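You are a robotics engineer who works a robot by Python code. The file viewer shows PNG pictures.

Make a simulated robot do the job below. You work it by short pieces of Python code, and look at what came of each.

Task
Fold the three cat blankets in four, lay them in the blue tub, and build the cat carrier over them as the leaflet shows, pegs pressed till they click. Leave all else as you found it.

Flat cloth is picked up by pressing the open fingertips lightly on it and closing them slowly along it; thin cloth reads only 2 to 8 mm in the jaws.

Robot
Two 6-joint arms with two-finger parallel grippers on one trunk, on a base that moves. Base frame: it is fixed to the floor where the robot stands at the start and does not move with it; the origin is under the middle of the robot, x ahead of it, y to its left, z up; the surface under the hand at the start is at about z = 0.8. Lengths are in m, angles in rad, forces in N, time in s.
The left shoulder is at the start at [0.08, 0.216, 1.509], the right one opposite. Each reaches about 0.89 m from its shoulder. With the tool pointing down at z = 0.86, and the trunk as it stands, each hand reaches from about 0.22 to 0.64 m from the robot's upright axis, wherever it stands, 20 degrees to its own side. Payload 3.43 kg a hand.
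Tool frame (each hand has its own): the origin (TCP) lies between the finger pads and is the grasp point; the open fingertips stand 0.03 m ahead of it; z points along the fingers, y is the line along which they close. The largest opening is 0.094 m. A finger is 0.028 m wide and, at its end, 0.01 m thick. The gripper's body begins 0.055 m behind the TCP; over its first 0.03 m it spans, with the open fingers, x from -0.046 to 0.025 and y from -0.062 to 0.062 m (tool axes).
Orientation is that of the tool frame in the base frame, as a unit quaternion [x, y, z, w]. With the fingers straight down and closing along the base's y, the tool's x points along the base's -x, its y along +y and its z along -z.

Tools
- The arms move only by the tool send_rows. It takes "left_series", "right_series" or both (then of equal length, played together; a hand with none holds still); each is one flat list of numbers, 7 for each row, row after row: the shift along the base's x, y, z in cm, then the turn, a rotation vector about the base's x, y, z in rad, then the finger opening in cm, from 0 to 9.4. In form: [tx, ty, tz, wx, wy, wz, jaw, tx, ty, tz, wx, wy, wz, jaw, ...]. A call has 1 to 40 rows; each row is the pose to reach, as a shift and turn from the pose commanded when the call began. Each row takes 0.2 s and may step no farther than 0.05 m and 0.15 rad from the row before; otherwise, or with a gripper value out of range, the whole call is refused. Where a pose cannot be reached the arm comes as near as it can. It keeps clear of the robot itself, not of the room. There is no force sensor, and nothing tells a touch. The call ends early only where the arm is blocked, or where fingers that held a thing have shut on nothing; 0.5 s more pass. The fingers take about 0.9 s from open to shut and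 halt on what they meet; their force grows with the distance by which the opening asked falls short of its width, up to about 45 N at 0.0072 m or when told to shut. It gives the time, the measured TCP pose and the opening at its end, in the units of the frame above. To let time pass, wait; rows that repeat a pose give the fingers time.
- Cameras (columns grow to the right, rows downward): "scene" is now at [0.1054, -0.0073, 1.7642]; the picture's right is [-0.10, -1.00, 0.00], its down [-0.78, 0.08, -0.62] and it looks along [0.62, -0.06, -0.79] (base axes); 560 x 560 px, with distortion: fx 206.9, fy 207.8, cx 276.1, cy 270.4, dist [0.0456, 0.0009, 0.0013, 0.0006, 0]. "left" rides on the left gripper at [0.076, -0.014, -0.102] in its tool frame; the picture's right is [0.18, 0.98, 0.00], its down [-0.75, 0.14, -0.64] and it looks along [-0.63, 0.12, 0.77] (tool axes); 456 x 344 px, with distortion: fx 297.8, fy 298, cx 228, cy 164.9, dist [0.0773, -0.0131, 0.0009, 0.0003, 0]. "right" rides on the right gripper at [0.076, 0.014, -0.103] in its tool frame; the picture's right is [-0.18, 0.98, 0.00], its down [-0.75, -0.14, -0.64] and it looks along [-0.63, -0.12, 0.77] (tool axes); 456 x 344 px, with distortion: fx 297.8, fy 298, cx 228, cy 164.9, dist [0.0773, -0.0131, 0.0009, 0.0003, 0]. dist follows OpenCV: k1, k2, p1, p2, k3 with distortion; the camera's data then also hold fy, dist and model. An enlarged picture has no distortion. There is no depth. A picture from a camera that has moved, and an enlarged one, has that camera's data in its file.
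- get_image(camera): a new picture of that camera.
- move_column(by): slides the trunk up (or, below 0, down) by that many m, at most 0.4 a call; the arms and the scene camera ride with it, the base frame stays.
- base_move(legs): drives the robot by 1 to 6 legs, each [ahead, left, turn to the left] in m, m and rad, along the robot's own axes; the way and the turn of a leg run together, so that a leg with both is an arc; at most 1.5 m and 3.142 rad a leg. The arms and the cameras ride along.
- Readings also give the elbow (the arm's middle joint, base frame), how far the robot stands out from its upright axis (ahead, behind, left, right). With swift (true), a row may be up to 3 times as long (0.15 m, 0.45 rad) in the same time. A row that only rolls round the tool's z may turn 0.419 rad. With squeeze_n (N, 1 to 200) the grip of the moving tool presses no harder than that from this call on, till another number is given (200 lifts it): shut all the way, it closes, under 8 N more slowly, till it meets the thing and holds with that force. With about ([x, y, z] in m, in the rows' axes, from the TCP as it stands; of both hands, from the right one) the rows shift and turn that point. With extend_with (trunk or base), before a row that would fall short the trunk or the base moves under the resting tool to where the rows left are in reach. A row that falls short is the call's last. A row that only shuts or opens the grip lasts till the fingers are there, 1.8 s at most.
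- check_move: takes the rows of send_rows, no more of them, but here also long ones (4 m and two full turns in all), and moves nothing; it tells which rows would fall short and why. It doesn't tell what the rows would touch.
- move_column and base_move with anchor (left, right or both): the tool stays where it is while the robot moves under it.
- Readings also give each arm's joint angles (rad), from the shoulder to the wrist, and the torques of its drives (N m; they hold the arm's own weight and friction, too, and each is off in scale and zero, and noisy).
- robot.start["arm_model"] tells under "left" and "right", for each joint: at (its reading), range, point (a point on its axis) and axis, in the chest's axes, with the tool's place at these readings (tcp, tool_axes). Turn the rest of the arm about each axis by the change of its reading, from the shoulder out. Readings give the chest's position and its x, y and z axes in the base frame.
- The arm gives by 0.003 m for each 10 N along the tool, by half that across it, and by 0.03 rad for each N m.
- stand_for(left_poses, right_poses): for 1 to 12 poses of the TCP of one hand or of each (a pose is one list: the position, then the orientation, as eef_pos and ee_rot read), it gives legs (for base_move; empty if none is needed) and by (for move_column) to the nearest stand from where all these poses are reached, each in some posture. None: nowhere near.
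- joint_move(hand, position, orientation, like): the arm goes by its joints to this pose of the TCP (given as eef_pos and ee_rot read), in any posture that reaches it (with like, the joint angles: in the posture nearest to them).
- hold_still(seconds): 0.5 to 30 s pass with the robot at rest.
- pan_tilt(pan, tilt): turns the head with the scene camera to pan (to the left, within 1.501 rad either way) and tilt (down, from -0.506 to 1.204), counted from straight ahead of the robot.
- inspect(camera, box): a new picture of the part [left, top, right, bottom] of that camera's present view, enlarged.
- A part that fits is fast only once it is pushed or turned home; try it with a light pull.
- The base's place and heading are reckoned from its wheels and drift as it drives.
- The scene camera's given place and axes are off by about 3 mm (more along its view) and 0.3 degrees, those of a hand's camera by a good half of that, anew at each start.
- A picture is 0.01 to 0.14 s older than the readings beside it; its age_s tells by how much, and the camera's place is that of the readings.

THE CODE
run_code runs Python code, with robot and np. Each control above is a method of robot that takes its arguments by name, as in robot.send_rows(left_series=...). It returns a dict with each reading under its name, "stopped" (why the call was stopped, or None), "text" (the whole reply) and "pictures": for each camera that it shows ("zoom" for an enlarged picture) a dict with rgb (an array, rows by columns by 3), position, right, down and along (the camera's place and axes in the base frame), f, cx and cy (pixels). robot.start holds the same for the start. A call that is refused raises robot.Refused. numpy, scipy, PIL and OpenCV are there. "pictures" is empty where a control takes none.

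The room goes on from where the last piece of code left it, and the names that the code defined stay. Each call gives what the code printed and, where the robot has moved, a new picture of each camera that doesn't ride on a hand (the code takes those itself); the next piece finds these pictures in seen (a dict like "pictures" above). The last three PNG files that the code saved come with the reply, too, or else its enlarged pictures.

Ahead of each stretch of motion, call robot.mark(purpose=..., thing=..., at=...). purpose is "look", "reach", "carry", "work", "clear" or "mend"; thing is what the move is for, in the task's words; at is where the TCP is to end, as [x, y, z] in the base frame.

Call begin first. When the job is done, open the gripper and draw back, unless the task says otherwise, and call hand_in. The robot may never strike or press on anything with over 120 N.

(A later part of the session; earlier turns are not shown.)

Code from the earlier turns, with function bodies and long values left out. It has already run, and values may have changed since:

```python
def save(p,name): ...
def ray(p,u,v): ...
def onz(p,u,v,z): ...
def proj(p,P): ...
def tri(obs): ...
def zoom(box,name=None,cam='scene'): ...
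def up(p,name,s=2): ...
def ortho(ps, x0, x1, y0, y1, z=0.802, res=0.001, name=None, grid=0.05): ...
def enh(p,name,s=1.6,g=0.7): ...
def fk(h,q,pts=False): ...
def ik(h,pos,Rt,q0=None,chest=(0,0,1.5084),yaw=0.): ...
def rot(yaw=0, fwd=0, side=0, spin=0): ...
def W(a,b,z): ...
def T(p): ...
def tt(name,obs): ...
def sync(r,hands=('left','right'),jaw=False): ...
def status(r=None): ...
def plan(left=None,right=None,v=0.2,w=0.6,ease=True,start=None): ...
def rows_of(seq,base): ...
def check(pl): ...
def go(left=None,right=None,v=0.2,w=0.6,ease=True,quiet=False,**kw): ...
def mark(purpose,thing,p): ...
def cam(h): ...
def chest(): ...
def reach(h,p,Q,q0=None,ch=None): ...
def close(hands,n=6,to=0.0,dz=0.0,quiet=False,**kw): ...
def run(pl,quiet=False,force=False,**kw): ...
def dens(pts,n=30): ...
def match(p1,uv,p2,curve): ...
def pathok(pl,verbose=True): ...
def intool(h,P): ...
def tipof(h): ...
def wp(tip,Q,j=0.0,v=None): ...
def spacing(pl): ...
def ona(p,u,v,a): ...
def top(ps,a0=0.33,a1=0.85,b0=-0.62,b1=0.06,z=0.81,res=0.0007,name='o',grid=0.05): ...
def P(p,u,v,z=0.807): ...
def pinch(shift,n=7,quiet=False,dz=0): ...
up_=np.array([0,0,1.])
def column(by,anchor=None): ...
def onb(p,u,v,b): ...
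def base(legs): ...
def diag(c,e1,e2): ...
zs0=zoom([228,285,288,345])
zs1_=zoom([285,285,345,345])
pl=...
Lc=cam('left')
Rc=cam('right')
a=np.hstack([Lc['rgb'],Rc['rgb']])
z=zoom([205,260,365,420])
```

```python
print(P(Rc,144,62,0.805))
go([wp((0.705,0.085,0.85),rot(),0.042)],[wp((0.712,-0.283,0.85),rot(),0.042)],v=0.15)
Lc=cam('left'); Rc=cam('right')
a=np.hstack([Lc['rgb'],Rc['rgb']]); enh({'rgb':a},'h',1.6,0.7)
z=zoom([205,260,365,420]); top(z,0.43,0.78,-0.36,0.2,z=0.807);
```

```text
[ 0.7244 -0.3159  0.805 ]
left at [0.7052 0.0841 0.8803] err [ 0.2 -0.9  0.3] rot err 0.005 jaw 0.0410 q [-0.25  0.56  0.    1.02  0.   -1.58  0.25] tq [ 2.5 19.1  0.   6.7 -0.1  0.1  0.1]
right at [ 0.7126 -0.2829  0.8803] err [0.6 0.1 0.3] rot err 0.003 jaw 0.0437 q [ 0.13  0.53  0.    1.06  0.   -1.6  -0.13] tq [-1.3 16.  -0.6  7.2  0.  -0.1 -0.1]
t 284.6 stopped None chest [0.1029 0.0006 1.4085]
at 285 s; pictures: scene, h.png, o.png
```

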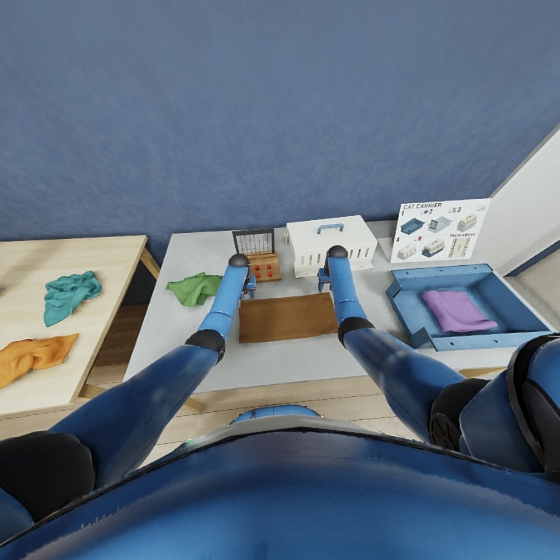

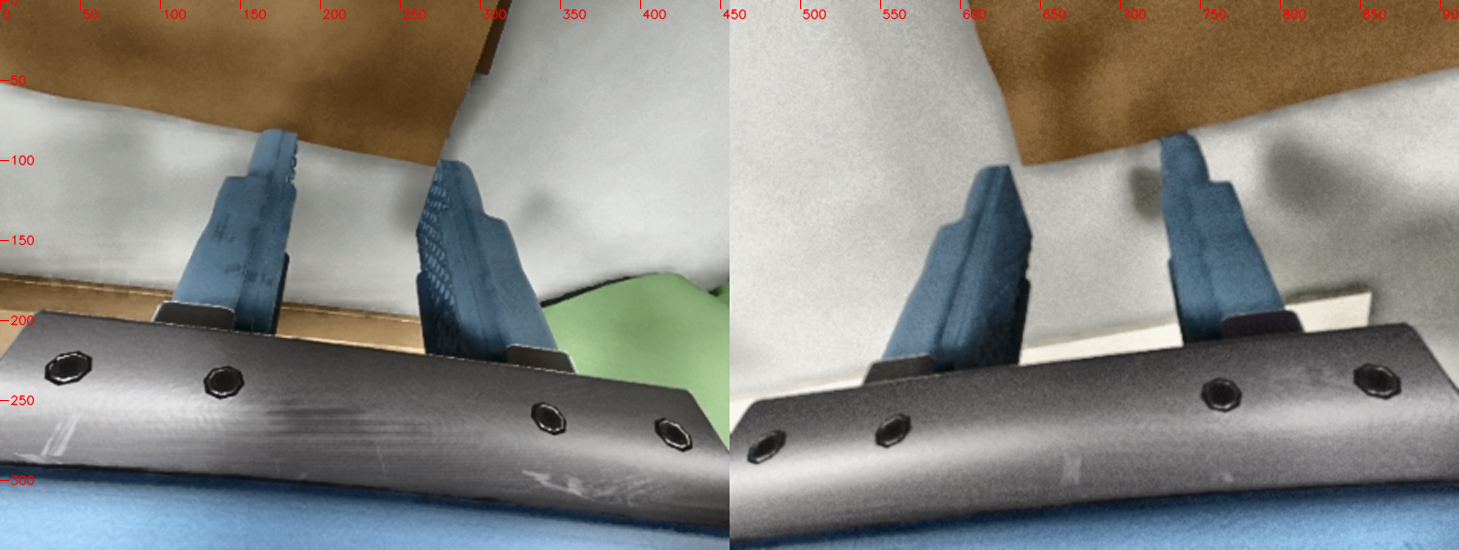

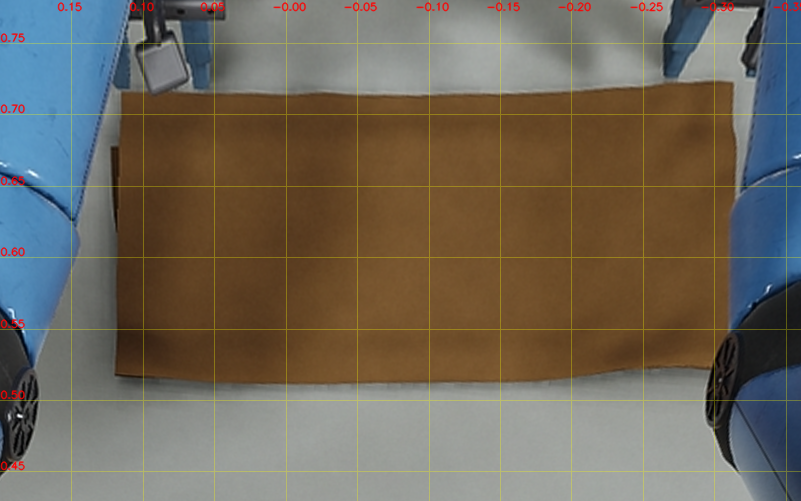

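```python
gL=np.array([0.706,0.083,0.8027]); gR=np.array([0.713,-0.2815,0.8027]); Q0=rot()
mark('mend','brown cat blanket',gL+[0,0,0.03])
go([wp(gL+[0,0,0.015],Q0,0.042),wp(gL,Q0,0.042,0.03)],[wp(gR+[0,0,0.015],Q0,0.042),wp(gR,Q0,0.042,0.03)],v=0.1)
r=pinch({'left':[0,-0.017,0],'right':[0,0.017,0]})
if min(r['left_gripper_width'],r['right_gripper_width'])>0.004:
    bL=tipof('left')[1]+0.002; bR=tipof('right')[1]+0.002
    arc=[(0.69,0.85,3),(0.63,0.925,13),(0.545,0.963,22),(0.60,0.932,15),(0.648,0.87,4),(0.661,0.845,0)]
    pl=plan([wp((a,bL,zz),rot(fwd=f)) for a,zz,f in arc],[wp((a,bR,zz),rot(fwd=f)) for a,zz,f in arc],v=0.1); pathok(pl)
    run(pl)
Lc=cam('left'); Rc=cam('right')
a=np.hstack([Lc['rgb'],Rc['rgb']]); enh({'rgb':a},'h',1.6,0.7)
z=zoom([205,260,365,420]); top(z,0.43,0.78,-0.36,0.2,z=0.81);
```

```text
left at [0.7062 0.0814 0.8345] err [ 0.2 -1.6  1.8] rot err 0.003 jaw 0.0410 q [-0.25  0.6   0.    0.79  0.   -1.4   0.25] tq [ 2.6 17.6 -0.1  5.7 -0.1  0.2  0. ]
right at [ 0.7132 -0.2816  0.8343] err [ 0.2 -0.1  1.6] rot err 0.003 jaw 0.0408 q [ 0.13  0.57  0.    0.84  0.   -1.42 -0.13] tq [-1.  15.  -0.6  5.7  0.   0.1 -0.1]
t 286.4 stopped None chest [0.1016 0.0009 1.4086]
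left at [0.7055 0.0651 0.8347] err [-0.5 -0.9  2. ] rot err 0.004 jaw 0.0038 q [-0.28  0.62  0.    0.77  0.   -1.38  0.28] tq [ 2.8 17.3 -0.1  5.5  0.   0.2 -0. ]
right at [ 0.7133 -0.2649  0.8346] err [ 0.3 -0.4  1.9] rot err 0.001 jaw 0.0059 q [ 0.1   0.56  0.    0.87  0.   -1.43 -0.09] tq [-0.9 14.9 -0.4  5.6  0.1 -0.1 -0. ]
t 288.7 stopped None chest [0.1019 0.0007 1.4085]
at 289 s; pictures: scene, h.png, o.png
```

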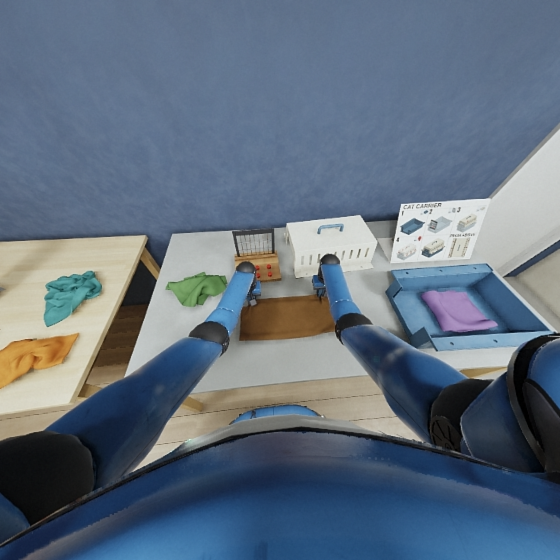

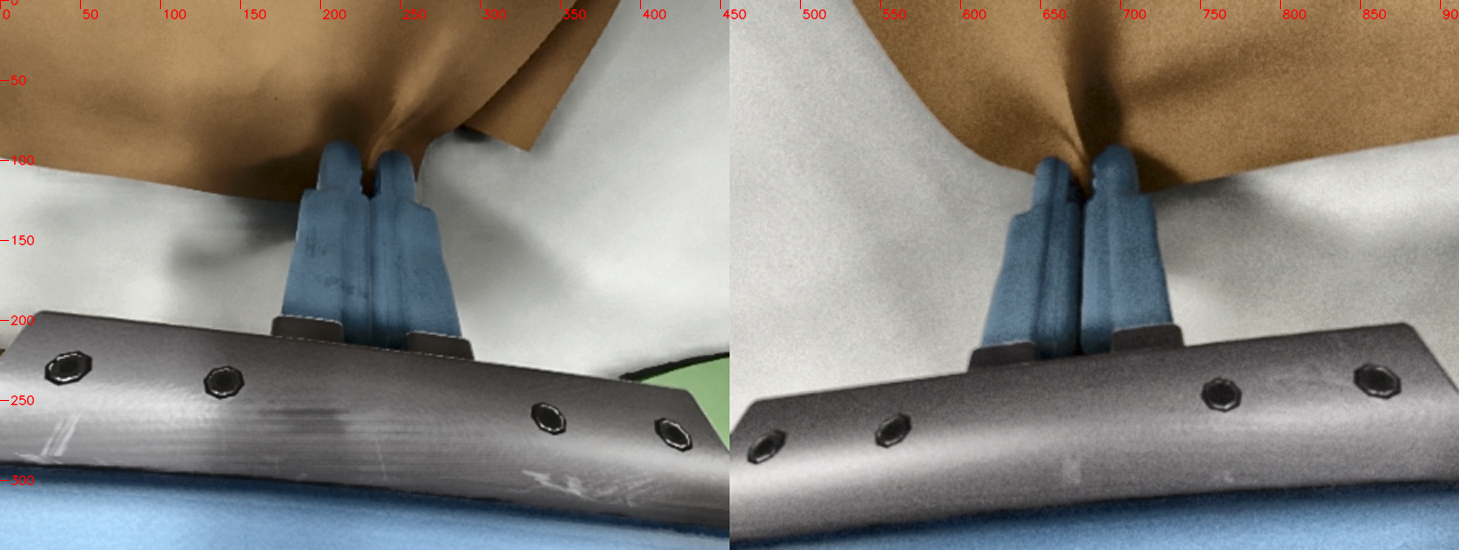

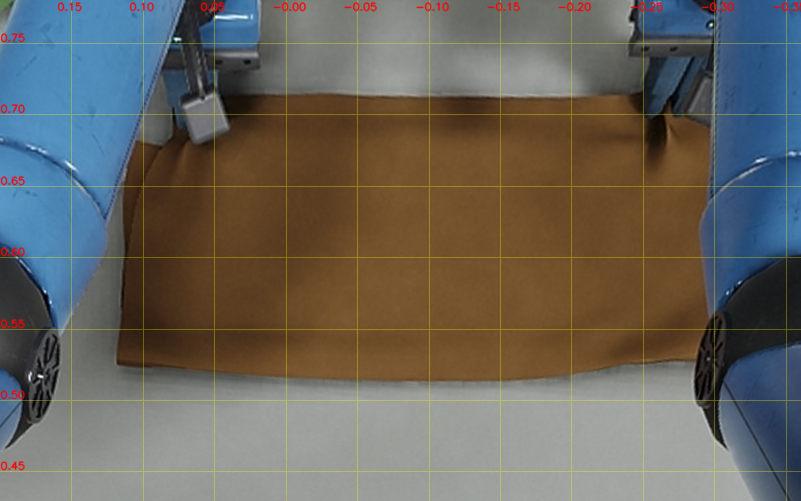

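```python
print(P(Lc,330,95,0.805))
bL=tipof('left')[1]+0.001; bR=tipof('right')[1]+0.002
arc=[(0.69,0.85,3),(0.63,0.925,13),(0.545,0.963,22),(0.60,0.932,15),(0.648,0.87,4),(0.661,0.845,0)]
pl=plan([wp((a+0.002,bL,zz),rot(fwd=f)) for a,zz,f in arc],[wp((a,bR,zz),rot(fwd=f)) for a,zz,f in arc],v=0.1); pathok(pl)
run(pl)
Lc=cam('left'); Rc=cam('right')
a=np.hstack([Lc['rgb'],Rc['rgb']]); enh({'rgb':a},'h',1.6,0.7)
z=zoom([205,260,365,420]); top(z,0.43,0.78,-0.36,0.2,z=0.81);
```

```text
[0.6862 0.1108 0.805 ]
left 24 worst 0.0000 end [-0.3   0.43  0.    1.21  0.   -1.64  0.3 ] min [-0.49 -0.03  0.    0.79 -0.18 -1.81  0.28] max [-0.28  0.61  0.    2.15  0.   -1.39  0.42]
right 24 worst 0.0000 end [ 0.1   0.36  0.    1.32  0.   -1.68 -0.1 ] min [ 0.1  -0.13  0.    0.9   0.   -1.8  -0.15] max [ 0.17  0.55  0.    2.25  0.06 -1.44 -0.09]
left at [0.662  0.0658 0.8759] err [-1.  -1.2  0.9] rot err 0.009 jaw 0.0038 q [-0.31  0.42  0.    1.22 -0.   -1.64  0.31] tq [ 2.7 16.2 -0.1  6.8 -0.1  0.1  0. ]
right at [ 0.661  -0.2625  0.8751] err [0.  0.  0.1] rot err 0.004 jaw 0.0057 q [ 0.1   0.35  0.    1.33  0.   -1.68 -0.1 ] tq [-1.4 13.5 -0.4  7.5  0.  -0.  -0.1]
t 293.9 stopped None chest [0.1023 0.0006 1.4085]
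at 294 s; pictures: scene, h.png, o.png
```

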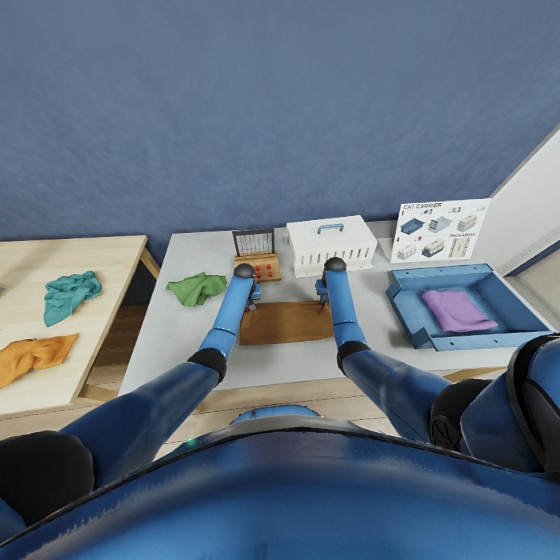

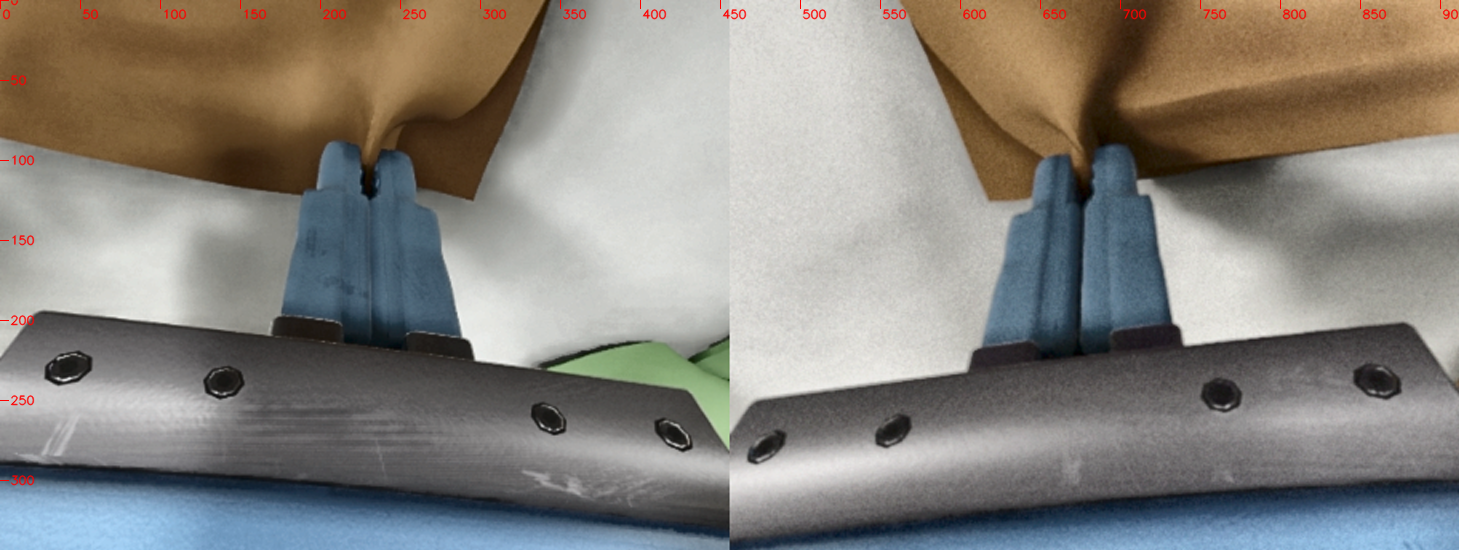

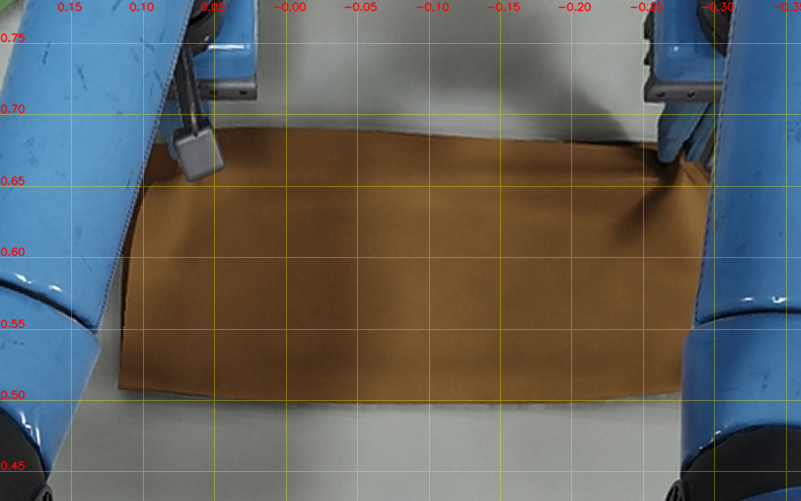

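```python
tL=tipof('left'); tR=tipof('right'); yv=np.array([0,1.,0])
mark('clear','brown cat blanket',(0.60,0.12,0.91))
go([wp(tL+[0,0.001,-0.013],Q0,0,0.05),wp(tL+[0,0.018,-0.013],Q0,0.045),wp(tL+[0,0.03,0.02],Q0,0.05),wp((0.60,0.15,0.885),Q0,0.06)],
   [wp(tR+[0.002,0,-0.013],Q0,0),wp(tR+[0.002,-0.017,-0.013],Q0,0.045),wp(tR+[0,-0.03,0.02],Q0,0.05),wp((0.60,-0.40,0.92),rot(fwd=8),0.06)],v=0.14)
z=zoom([205,260,365,420]); enh(z,'z',1.8,0.7); top(z,0.43,0.78,-0.36,0.2,z=0.81);
```

```text
left at [0.6003 0.149  0.9155] err [ 0.3 -1.   0.5] rot err 0.006 jaw 0.0591 q [-0.16  0.2   0.    1.67  0.   -1.88  0.16] tq [ 2.4 13.1 -0.   6.3 -0.1  0.1  0.1]
right at [ 0.5963 -0.3998  0.9494] err [ 0.5  0.2 -0.3] rot err 0.001 jaw 0.0610 q [ 0.45  0.23  0.    1.74  0.06 -1.84 -0.43] tq [-1.3 11.8 -0.9  7.2 -0.1  0.1 -0.1]
t 296.8 stopped None chest [0.1031 0.0006 1.4085]
at 297 s; pictures: scene, z.png, o.png
```

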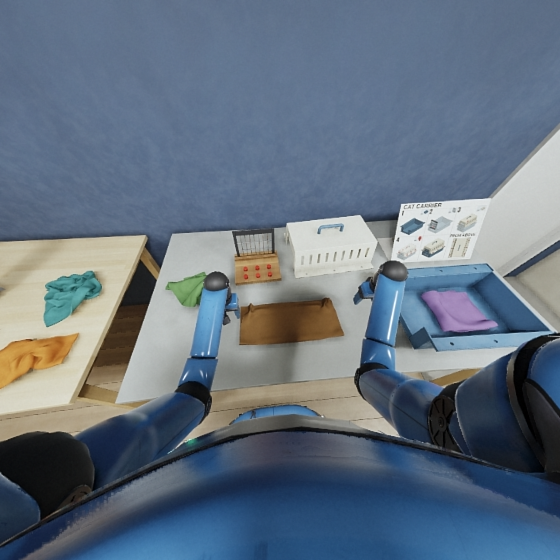

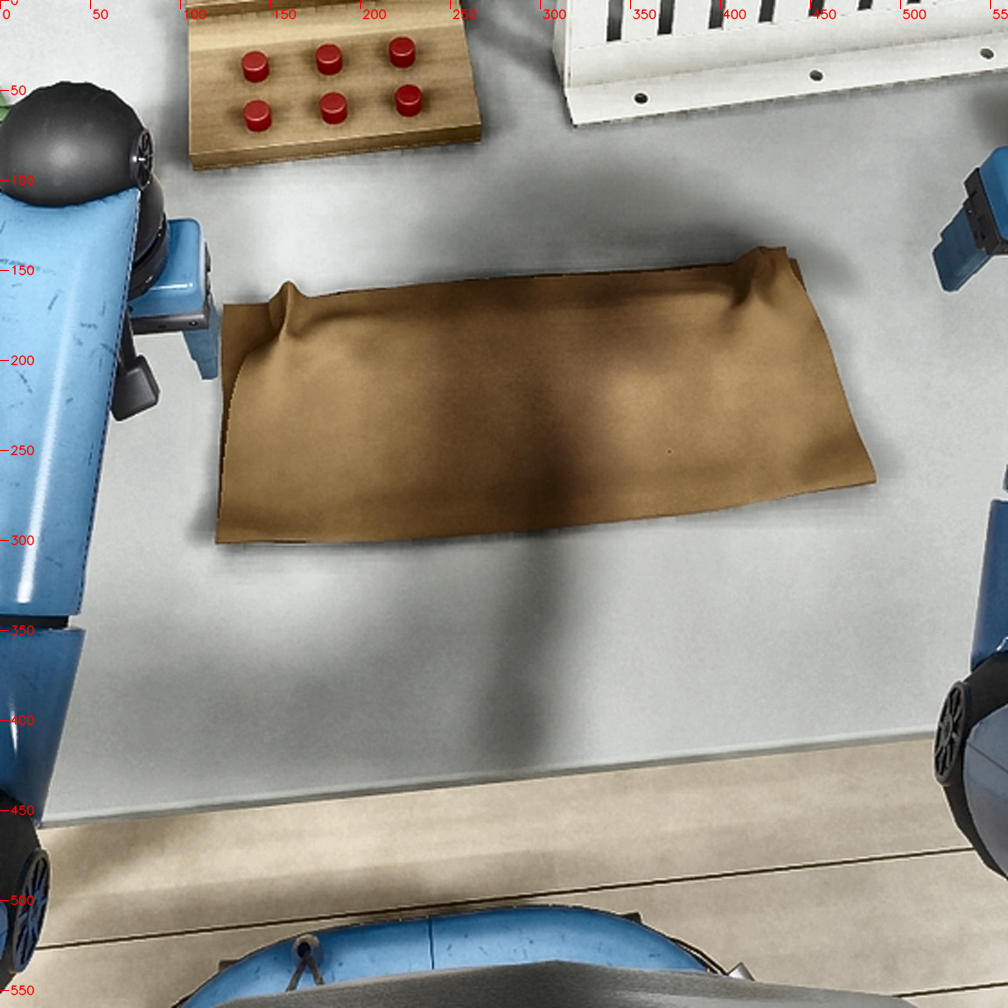

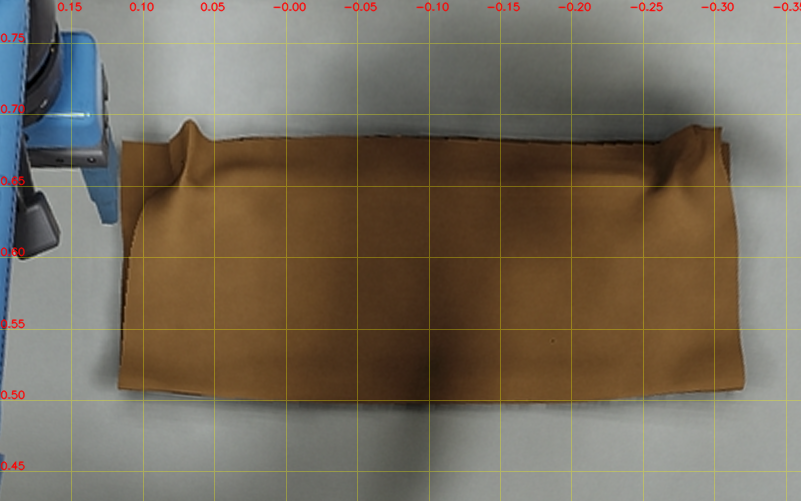

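```python
u=np.array([0,-1.,0]); E=np.array([0.592,0.113,0]); g=E+0.042*u+[0,0,0.8068]
mark('reach','brown cat blanket left end',g+[0,0,0.03])
go([wp(g+[0,0.003,0.025],Q0,0.058),wp(g,Q0,0.058,0.035)],v=0.13)
r=pinch({'left':0.022*u},n=8)
Lb=cam('left')
t0=tipof('left')
if r['left_gripper_width']>0.007:
    mark('work','brown cat blanket',t0+0.25*u+[0,0,0.06])
    pl=plan([wp(t0+0.008*u+0.035*up_,Q0),wp(t0+0.05*u+0.09*up_,Q0),wp(t0+0.135*u+0.128*up_,rot(fwd=6)),wp(t0+0.205*u+0.108*up_,rot(fwd=3)),wp(t0+0.25*u+0.075*up_,Q0)],v=0.1); pathok(pl)
    run(pl)
Lc=cam('left'); a=np.hstack([Lb['rgb'],Lc['rgb']]); enh({'rgb':a},'h',1.6,0.7)
z=zoom([245,270,355,380]); top(z,0.43,0.78,-0.36,0.05,z=0.815,res=0.0005);
```

```text
left at [0.5918 0.0696 0.8387] err [-0.2 -1.4  1.9] rot err 0.003 jaw 0.0583 q [-0.35  0.22  0.    1.4   0.   -1.63  0.34] tq [ 2.4 11.6 -0.1  5.8 -0.1  0.1  0.1]
right at [ 0.596  -0.3999  0.9495] err [ 0.2  0.1 -0.2] rot err 0.003 jaw 0.0610 q [ 0.45  0.23  0.    1.74  0.06 -1.84 -0.43] tq [-0.8 12.3 -0.5  7.1  0.1  0.  -0. ]
t 299.5 stopped None chest [0.1025 0.0004 1.4085]
left at [0.5916 0.0479 0.838 ] err [-0.4 -1.1  1.2] rot err 0.003 jaw 0.0092 q [-0.39  0.25  0.    1.37  0.   -1.62  0.39] tq [ 2.2 12.6 -0.2  5.7  0.1  0.3  0.1]
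right at [ 0.5959 -0.3998  0.9497] err [ 0.1  0.2 -0. ] rot err 0.004 jaw 0.0610 q [ 0.45  0.23  0.    1.74  0.06 -1.84 -0.43] tq [-1.1 12.2 -0.6  6.8  0.1  0.1 -0. ]
t 301.9 stopped None chest [0.1023 0.0005 1.4085]
left 19 worst 0.0000 end [-0.8   0.73  0.    0.81  0.   -1.54  0.79] min [-0.8   0.25  0.    0.81 -0.06 -1.88  0.39] max [-0.39  0.73  0.    1.56  0.   -1.54  0.79]
left at [ 0.5917 -0.2018  0.9124] err [-0.3 -0.8  0.6] rot err 0.005 jaw 0.0084 q [-0.8   0.73  0.    0.82  0.   -1.55  0.8 ] tq [ 2.7 22.   0.   6.2  0.1  0.3  0.1]
right at [ 0.5962 -0.3998  0.9494] err [ 0.4  0.2 -0.3] rot err 0.003 jaw 0.0610 q [ 0.45  0.23  0.    1.74  0.06 -1.84 -0.43] tq [-1.  12.7 -0.8  7.   0.   0.  -0.1]
t 306.2 stopped None chest [0.1028 0.0002 1.4085]
at 306 s; pictures: scene, h.png, o.png
```

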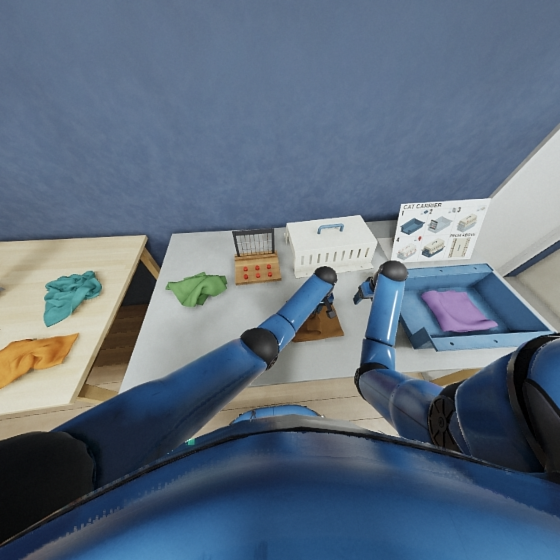

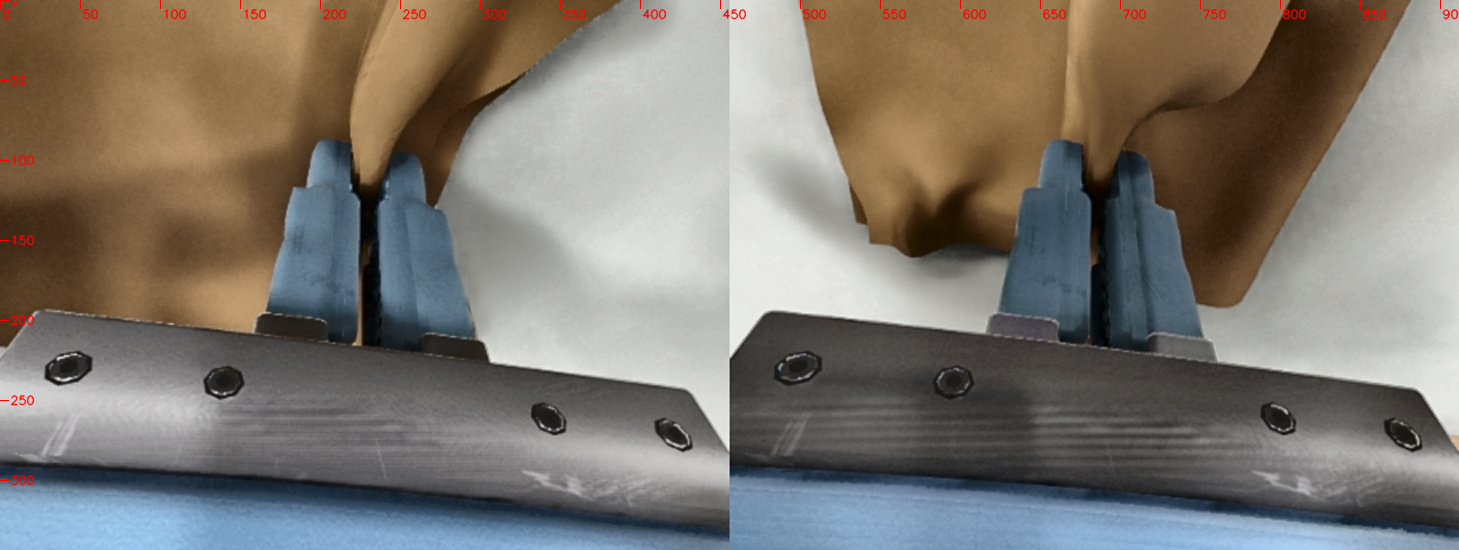

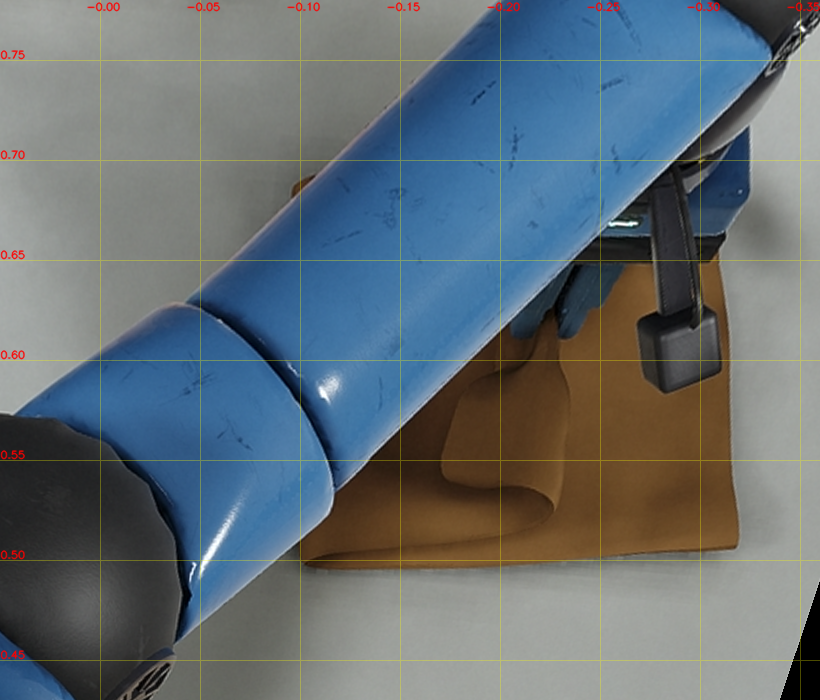

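```python
t1=tipof('left'); t1[2]=0.838; t1=t1+0.006*u
mark('work','brown cat blanket',t1+[0,0,0.03])
go([wp(t1,rot(side=-3))],v=0.06,quiet=True)
pl=plan([wp(t1+0.018*u,rot(side=-6),0.045,0.05),wp(t1+0.035*u+0.02*up_,rot(side=-8),0.045,0.07),wp(t1+0.01*u+0.05*up_,rot(side=-8),0.04,0.1),wp((0.592,-0.09,0.88),rot(side=-4),0.02,0.15)]); pathok(pl)
run(pl)
Lc=cam('left'); enh(Lc,'h',2,0.7)
z=zoom([245,270,355,380]); top(z,0.43,0.78,-0.36,0.05,z=0.825,res=0.0005);
```

```text
left 13 worst 0.0000 end [-0.62  0.43  0.    1.33  0.06 -1.71  0.62] min [-0.81  0.43  0.    0.53  0.04 -1.71  0.62] max [-0.62  0.81  0.    1.33  0.1  -1.26  0.78]
left at [ 0.5914 -0.0892  0.9103] err [-0.6 -1.3  0.4] rot err 0.004 jaw 0.0216 q [-0.62  0.42  0.    1.33  0.06 -1.71  0.63] tq [ 3.  17.1 -0.   6.8 -0.1  0.1  0. ]
right at [ 0.5962 -0.3999  0.9495] err [ 0.4  0.1 -0.2] rot err 0.003 jaw 0.0610 q [ 0.45  0.23  0.    1.74  0.06 -1.84 -0.43] tq [-1.  11.7 -0.2  7.5  0.   0.1 -0.1]
t 311.0 stopped None chest [0.1028 0.0003 1.4085]
at 311 s; pictures: scene, h.png, o.png
```

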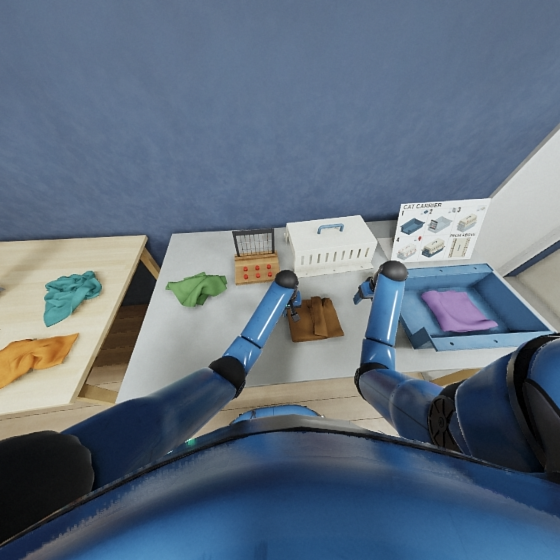

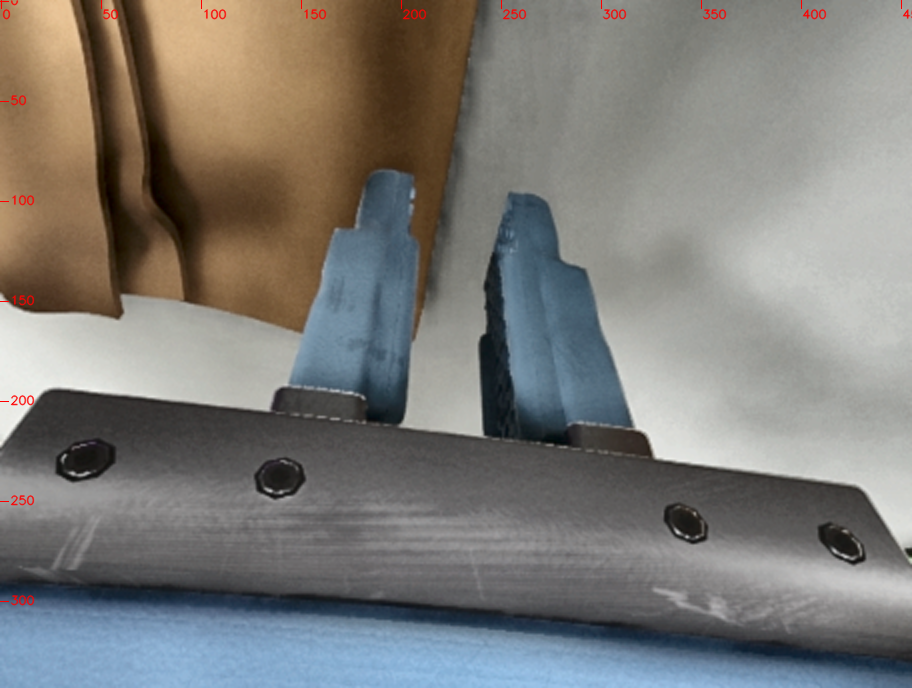

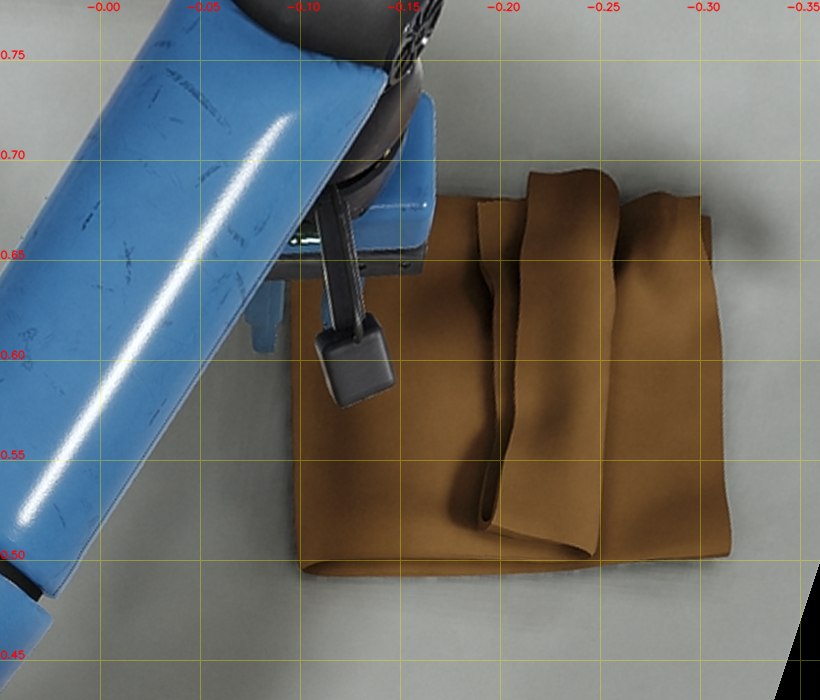

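```python
mark('work','brown cat blanket',(0.575,-0.29,0.86))
pl=plan([wp((0.578,-0.145,0.85),rot(side=-5),0.02,0.1),wp((0.575,-0.165,0.828),rot(side=-6),0.02,0.05),wp((0.575,-0.24,0.827),rot(side=-14),0.02,0.06),wp((0.575,-0.295,0.829),rot(side=-24),0.02,0.06),wp((0.575,-0.29,0.88),rot(side=-22),0.03,0.1),wp((0.56,0.05,0.94),rot(fwd=12),0.05,0.24)],
        [None,None,wp((0.60,-0.44,0.925),rot(fwd=8),0.06),wp((0.60,-0.46,0.925),rot(fwd=8),0.06),None,wp((0.595,-0.40,0.92),rot(fwd=8),0.058)]); pathok(pl)
run(pl)
z=zoom([265,280,365,380]); enh(z,'z',1.6,0.7); top(z,0.43,0.78,-0.38,0.0,z=0.822,res=0.0005);
```

```text
left 41 worst 0.0000 end [-0.47  0.1   0.    1.97 -0.1  -1.88  0.43] min [-0.83  0.1   0.    0.45 -0.1  -1.88  0.43] max [-0.47  0.79  0.    1.97  0.34 -0.97  0.82]
right 41 worst 0.0000 end [ 0.46  0.22  0.    1.75  0.06 -1.84 -0.43] min [ 0.45  0.22  0.    1.63  0.06 -1.84 -0.54] max [ 0.57  0.31  0.    1.75  0.08 -1.83 -0.43]
left at [0.5539 0.0492 0.9703] err [ 0.1 -0.8  1. ] rot err 0.002 jaw 0.0486 q [-0.47  0.1   0.    1.97 -0.1  -1.88  0.43] tq [ 2.7 10.3 -0.   6.5 -0.2  0.4  0. ]
right at [ 0.5917 -0.4001  0.9497] err [ 0.9 -0.1 -0. ] rot err 0.003 jaw 0.0581 q [ 0.46  0.22  0.    1.75  0.06 -1.84 -0.43] tq [-1.  11.4 -0.6  7.3  0.1  0.1 -0.1]
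t 320.4 stopped None chest [0.1027 0.0004 1.4085]
at 320 s; pictures: scene, z.png, o.png
```

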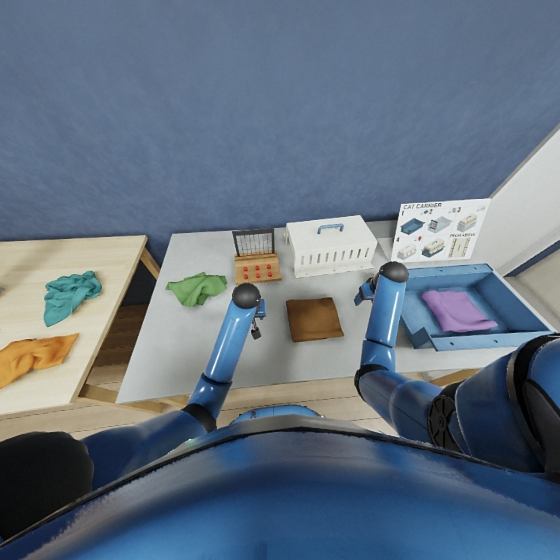

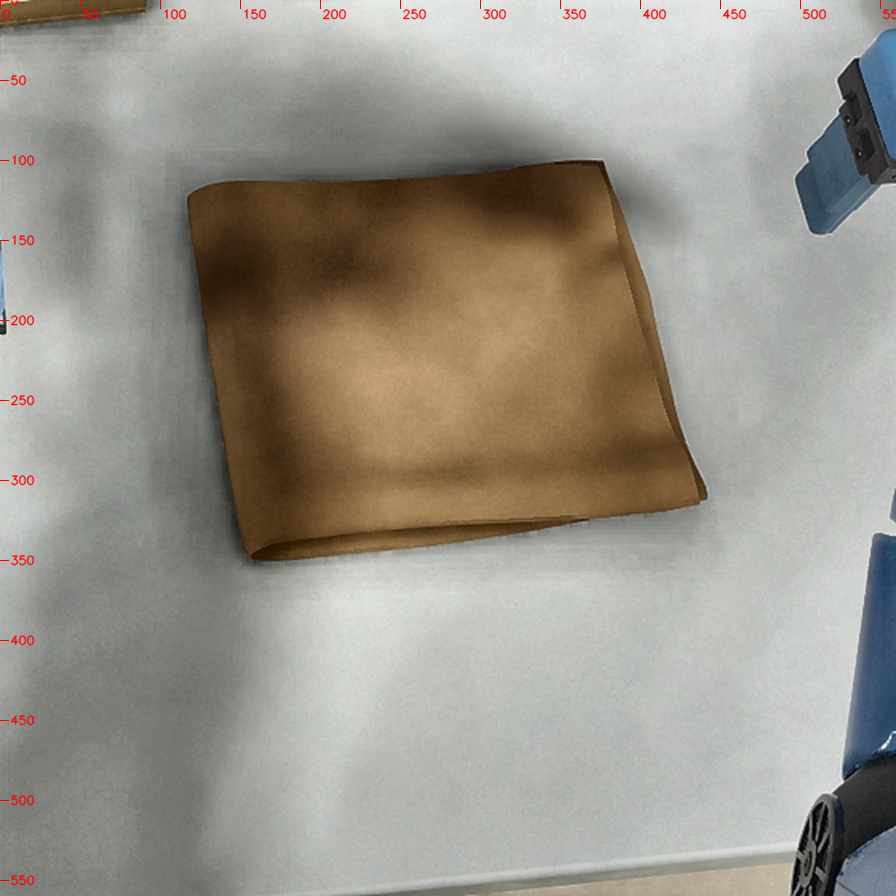

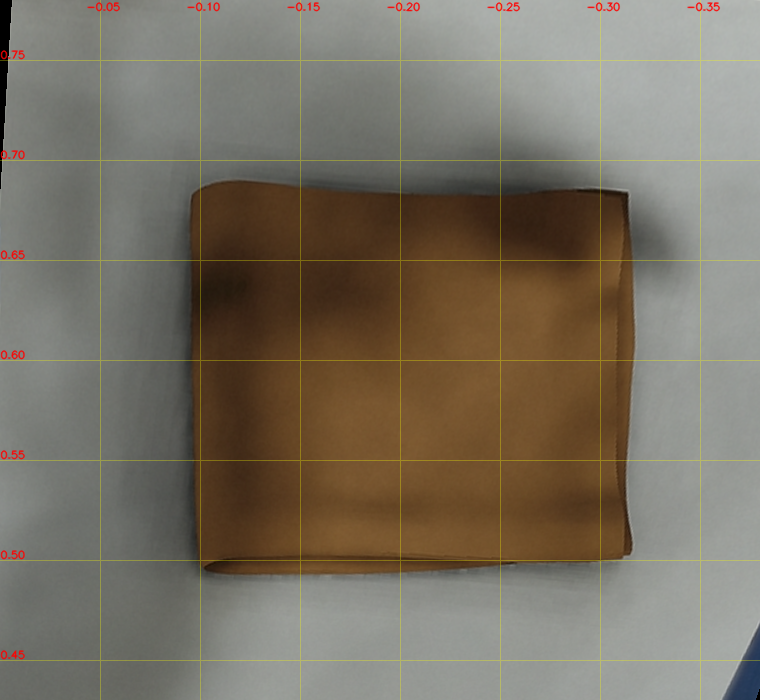

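```python
import inspect as _ins
status()
p=cam('scene')
enh(p,'s.png',2,1.0)
top(p,0.3,1.25,-1.05,0.6,0.803,0.002,'t.png')
```

```text
left at [0.5539 0.0492 0.9703] err [ 0.1 -0.8  1. ] rot err 0.002 jaw 0.0486 q [-0.47  0.1   0.    1.97 -0.1  -1.88  0.43] tq [ 2.7 10.3 -0.   6.5 -0.2  0.4  0. ]
right at [ 0.5917 -0.4001  0.9497] err [ 0.9 -0.1 -0. ] rot err 0.003 jaw 0.0581 q [ 0.46  0.22  0.    1.75  0.06 -1.84 -0.43] tq [-1.  11.4 -0.6  7.3  0.1  0.1 -0.1]
t 320.4 stopped None chest [0.1027 0.0004 1.4085]
at 320 s; pictures: s.png.png, t.png.png
```

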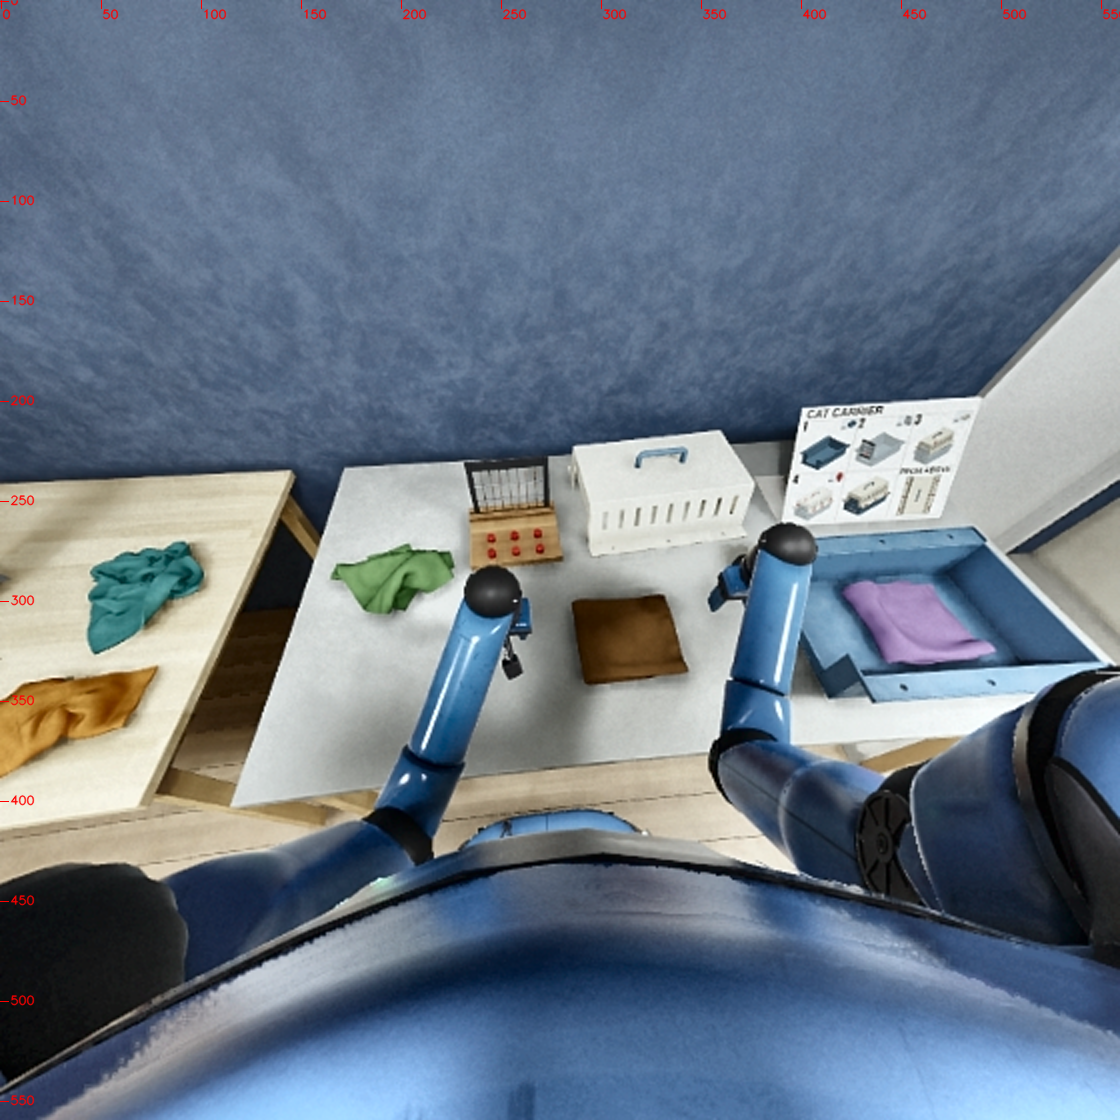

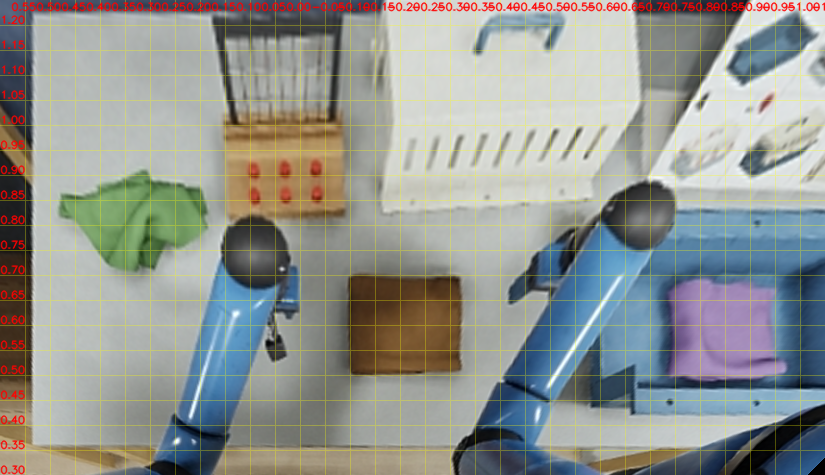

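```python
g=np.array([0.592,-0.147,0.8142])
mark('reach','brown cat blanket',g)
pl=plan(right=[wp((0.593,-0.24,0.895),rot(fwd=3),0.056),wp((0.592,-0.152,0.86),Q0,0.056),wp(g,Q0,0.056,0.06)],v=0.2)
print(pathok(pl))
run(pl)
pr=cam('right'); enh(pr,'r',2,0.6)
```

```text
right 13 worst 0.0000 end [-0.16  0.16  0.    1.5   0.   -1.66  0.16] min [-0.16  0.14  0.    1.5  -0.   -1.88 -0.41] max [ 0.44  0.21  0.    1.8   0.06 -1.66  0.16]
None
left at [0.5534 0.0491 0.9704] err [-0.4 -0.9  1.1] rot err 0.002 jaw 0.0486 q [-0.47  0.1   0.    1.97 -0.1  -1.88  0.43] tq [ 2.7 10.6  0.1  6.4 -0.2  0.4  0. ]
right at [ 0.5925 -0.1468  0.8459] err [0.5 0.2 1.7] rot err 0.005 jaw 0.0548 q [-0.16  0.16  0.    1.5  -0.   -1.67  0.17] tq [-1.3  9.9 -0.9  6.   0.1 -0.  -0.1]
t 323.4 stopped None chest [0.1021 0.0005 1.4086]
at 323 s; pictures: scene, r.png
```

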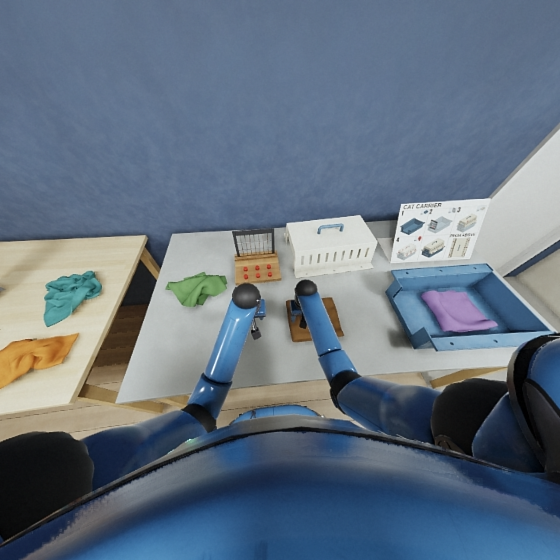

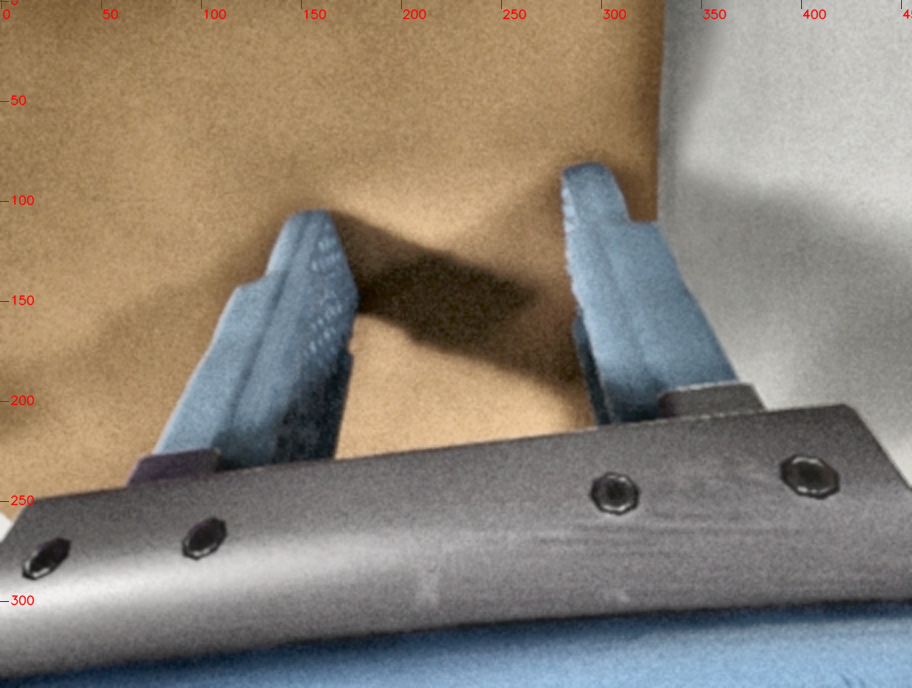

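```python
pinch({'right':np.array([0,-0.018,0])},7)
pr=cam('right'); enh(pr,'r',2,0.6)
```

```text
left at [0.5536 0.0493 0.9703] err [-0.2 -0.7  1. ] rot err 0.002 jaw 0.0486 q [-0.47  0.1   0.    1.97 -0.1  -1.88  0.43] tq [ 2.6 10.7  0.   6.4 -0.2  0.4  0. ]
right at [ 0.5925 -0.1645  0.8458] err [0.5 0.5 1.6] rot err 0.007 jaw 0.0108 q [-0.12  0.15  0.    1.52 -0.   -1.67  0.13] tq [-0.8  9.  -0.7  6.3 -0.1 -0.2 -0.2]
t 325.5 stopped None chest [0.1025 0.0007 1.4085]
at 326 s; pictures: scene, r.png
```

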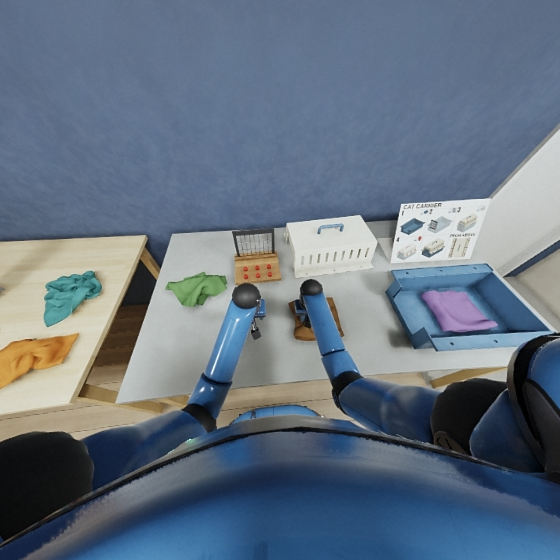

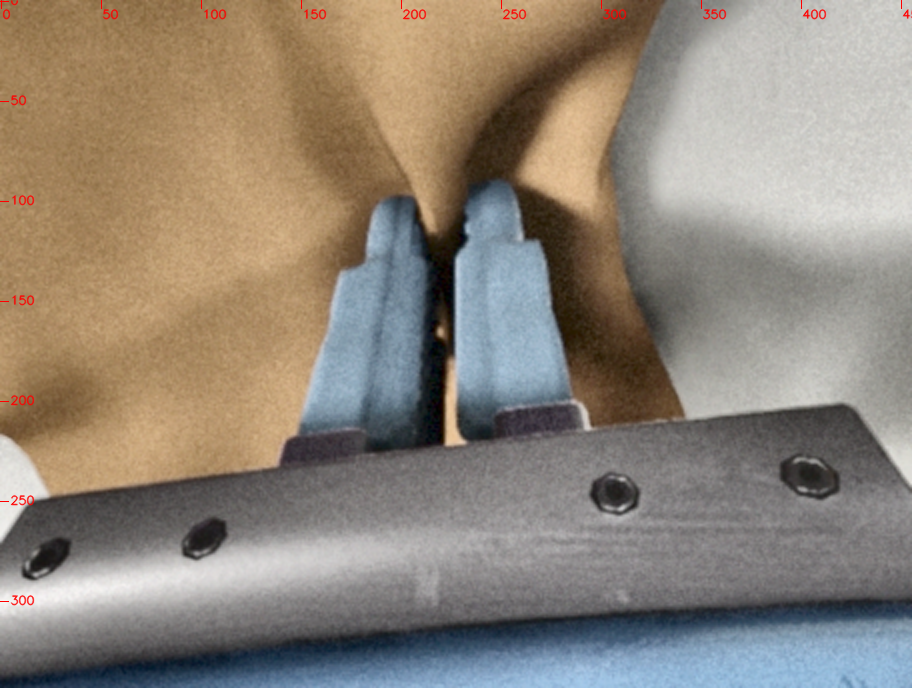

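```python
mark('carry','brown cat blanket',(0.57,-0.76,0.86))
pl=plan(right=[wp((0.594,-0.172,0.86),Q0,0,0.1),wp((0.60,-0.22,0.93),rot(fwd=8),0)],v=0.15)
run(pl)
z=zoom([270,270,370,360],'z')
pl_=cam('left'); enh(pl_,'l',2,0.6)
pr=cam('right'); enh(pr,'r',2,0.6)
```

```text
left at [0.5538 0.0491 0.9702] err [ 0.  -0.9  0.9] rot err 0.002 jaw 0.0486 q [-0.47  0.1   0.    1.97 -0.1  -1.88  0.43] tq [ 2.6 10.8  0.   6.4 -0.2  0.3  0. ]
right at [ 0.596  -0.2197  0.9601] err [0.2 0.3 0.4] rot err 0.003 jaw 0.0105 q [ 0.01  0.13  0.    1.91  0.   -1.89 -0.01] tq [-1.6  9.9 -0.4  7.4  0.   0.3 -0.2]
t 327.6 stopped None chest [0.1028 0.0004 1.4085]
at 328 s; pictures: scene, z.png, l.png, r.png
```

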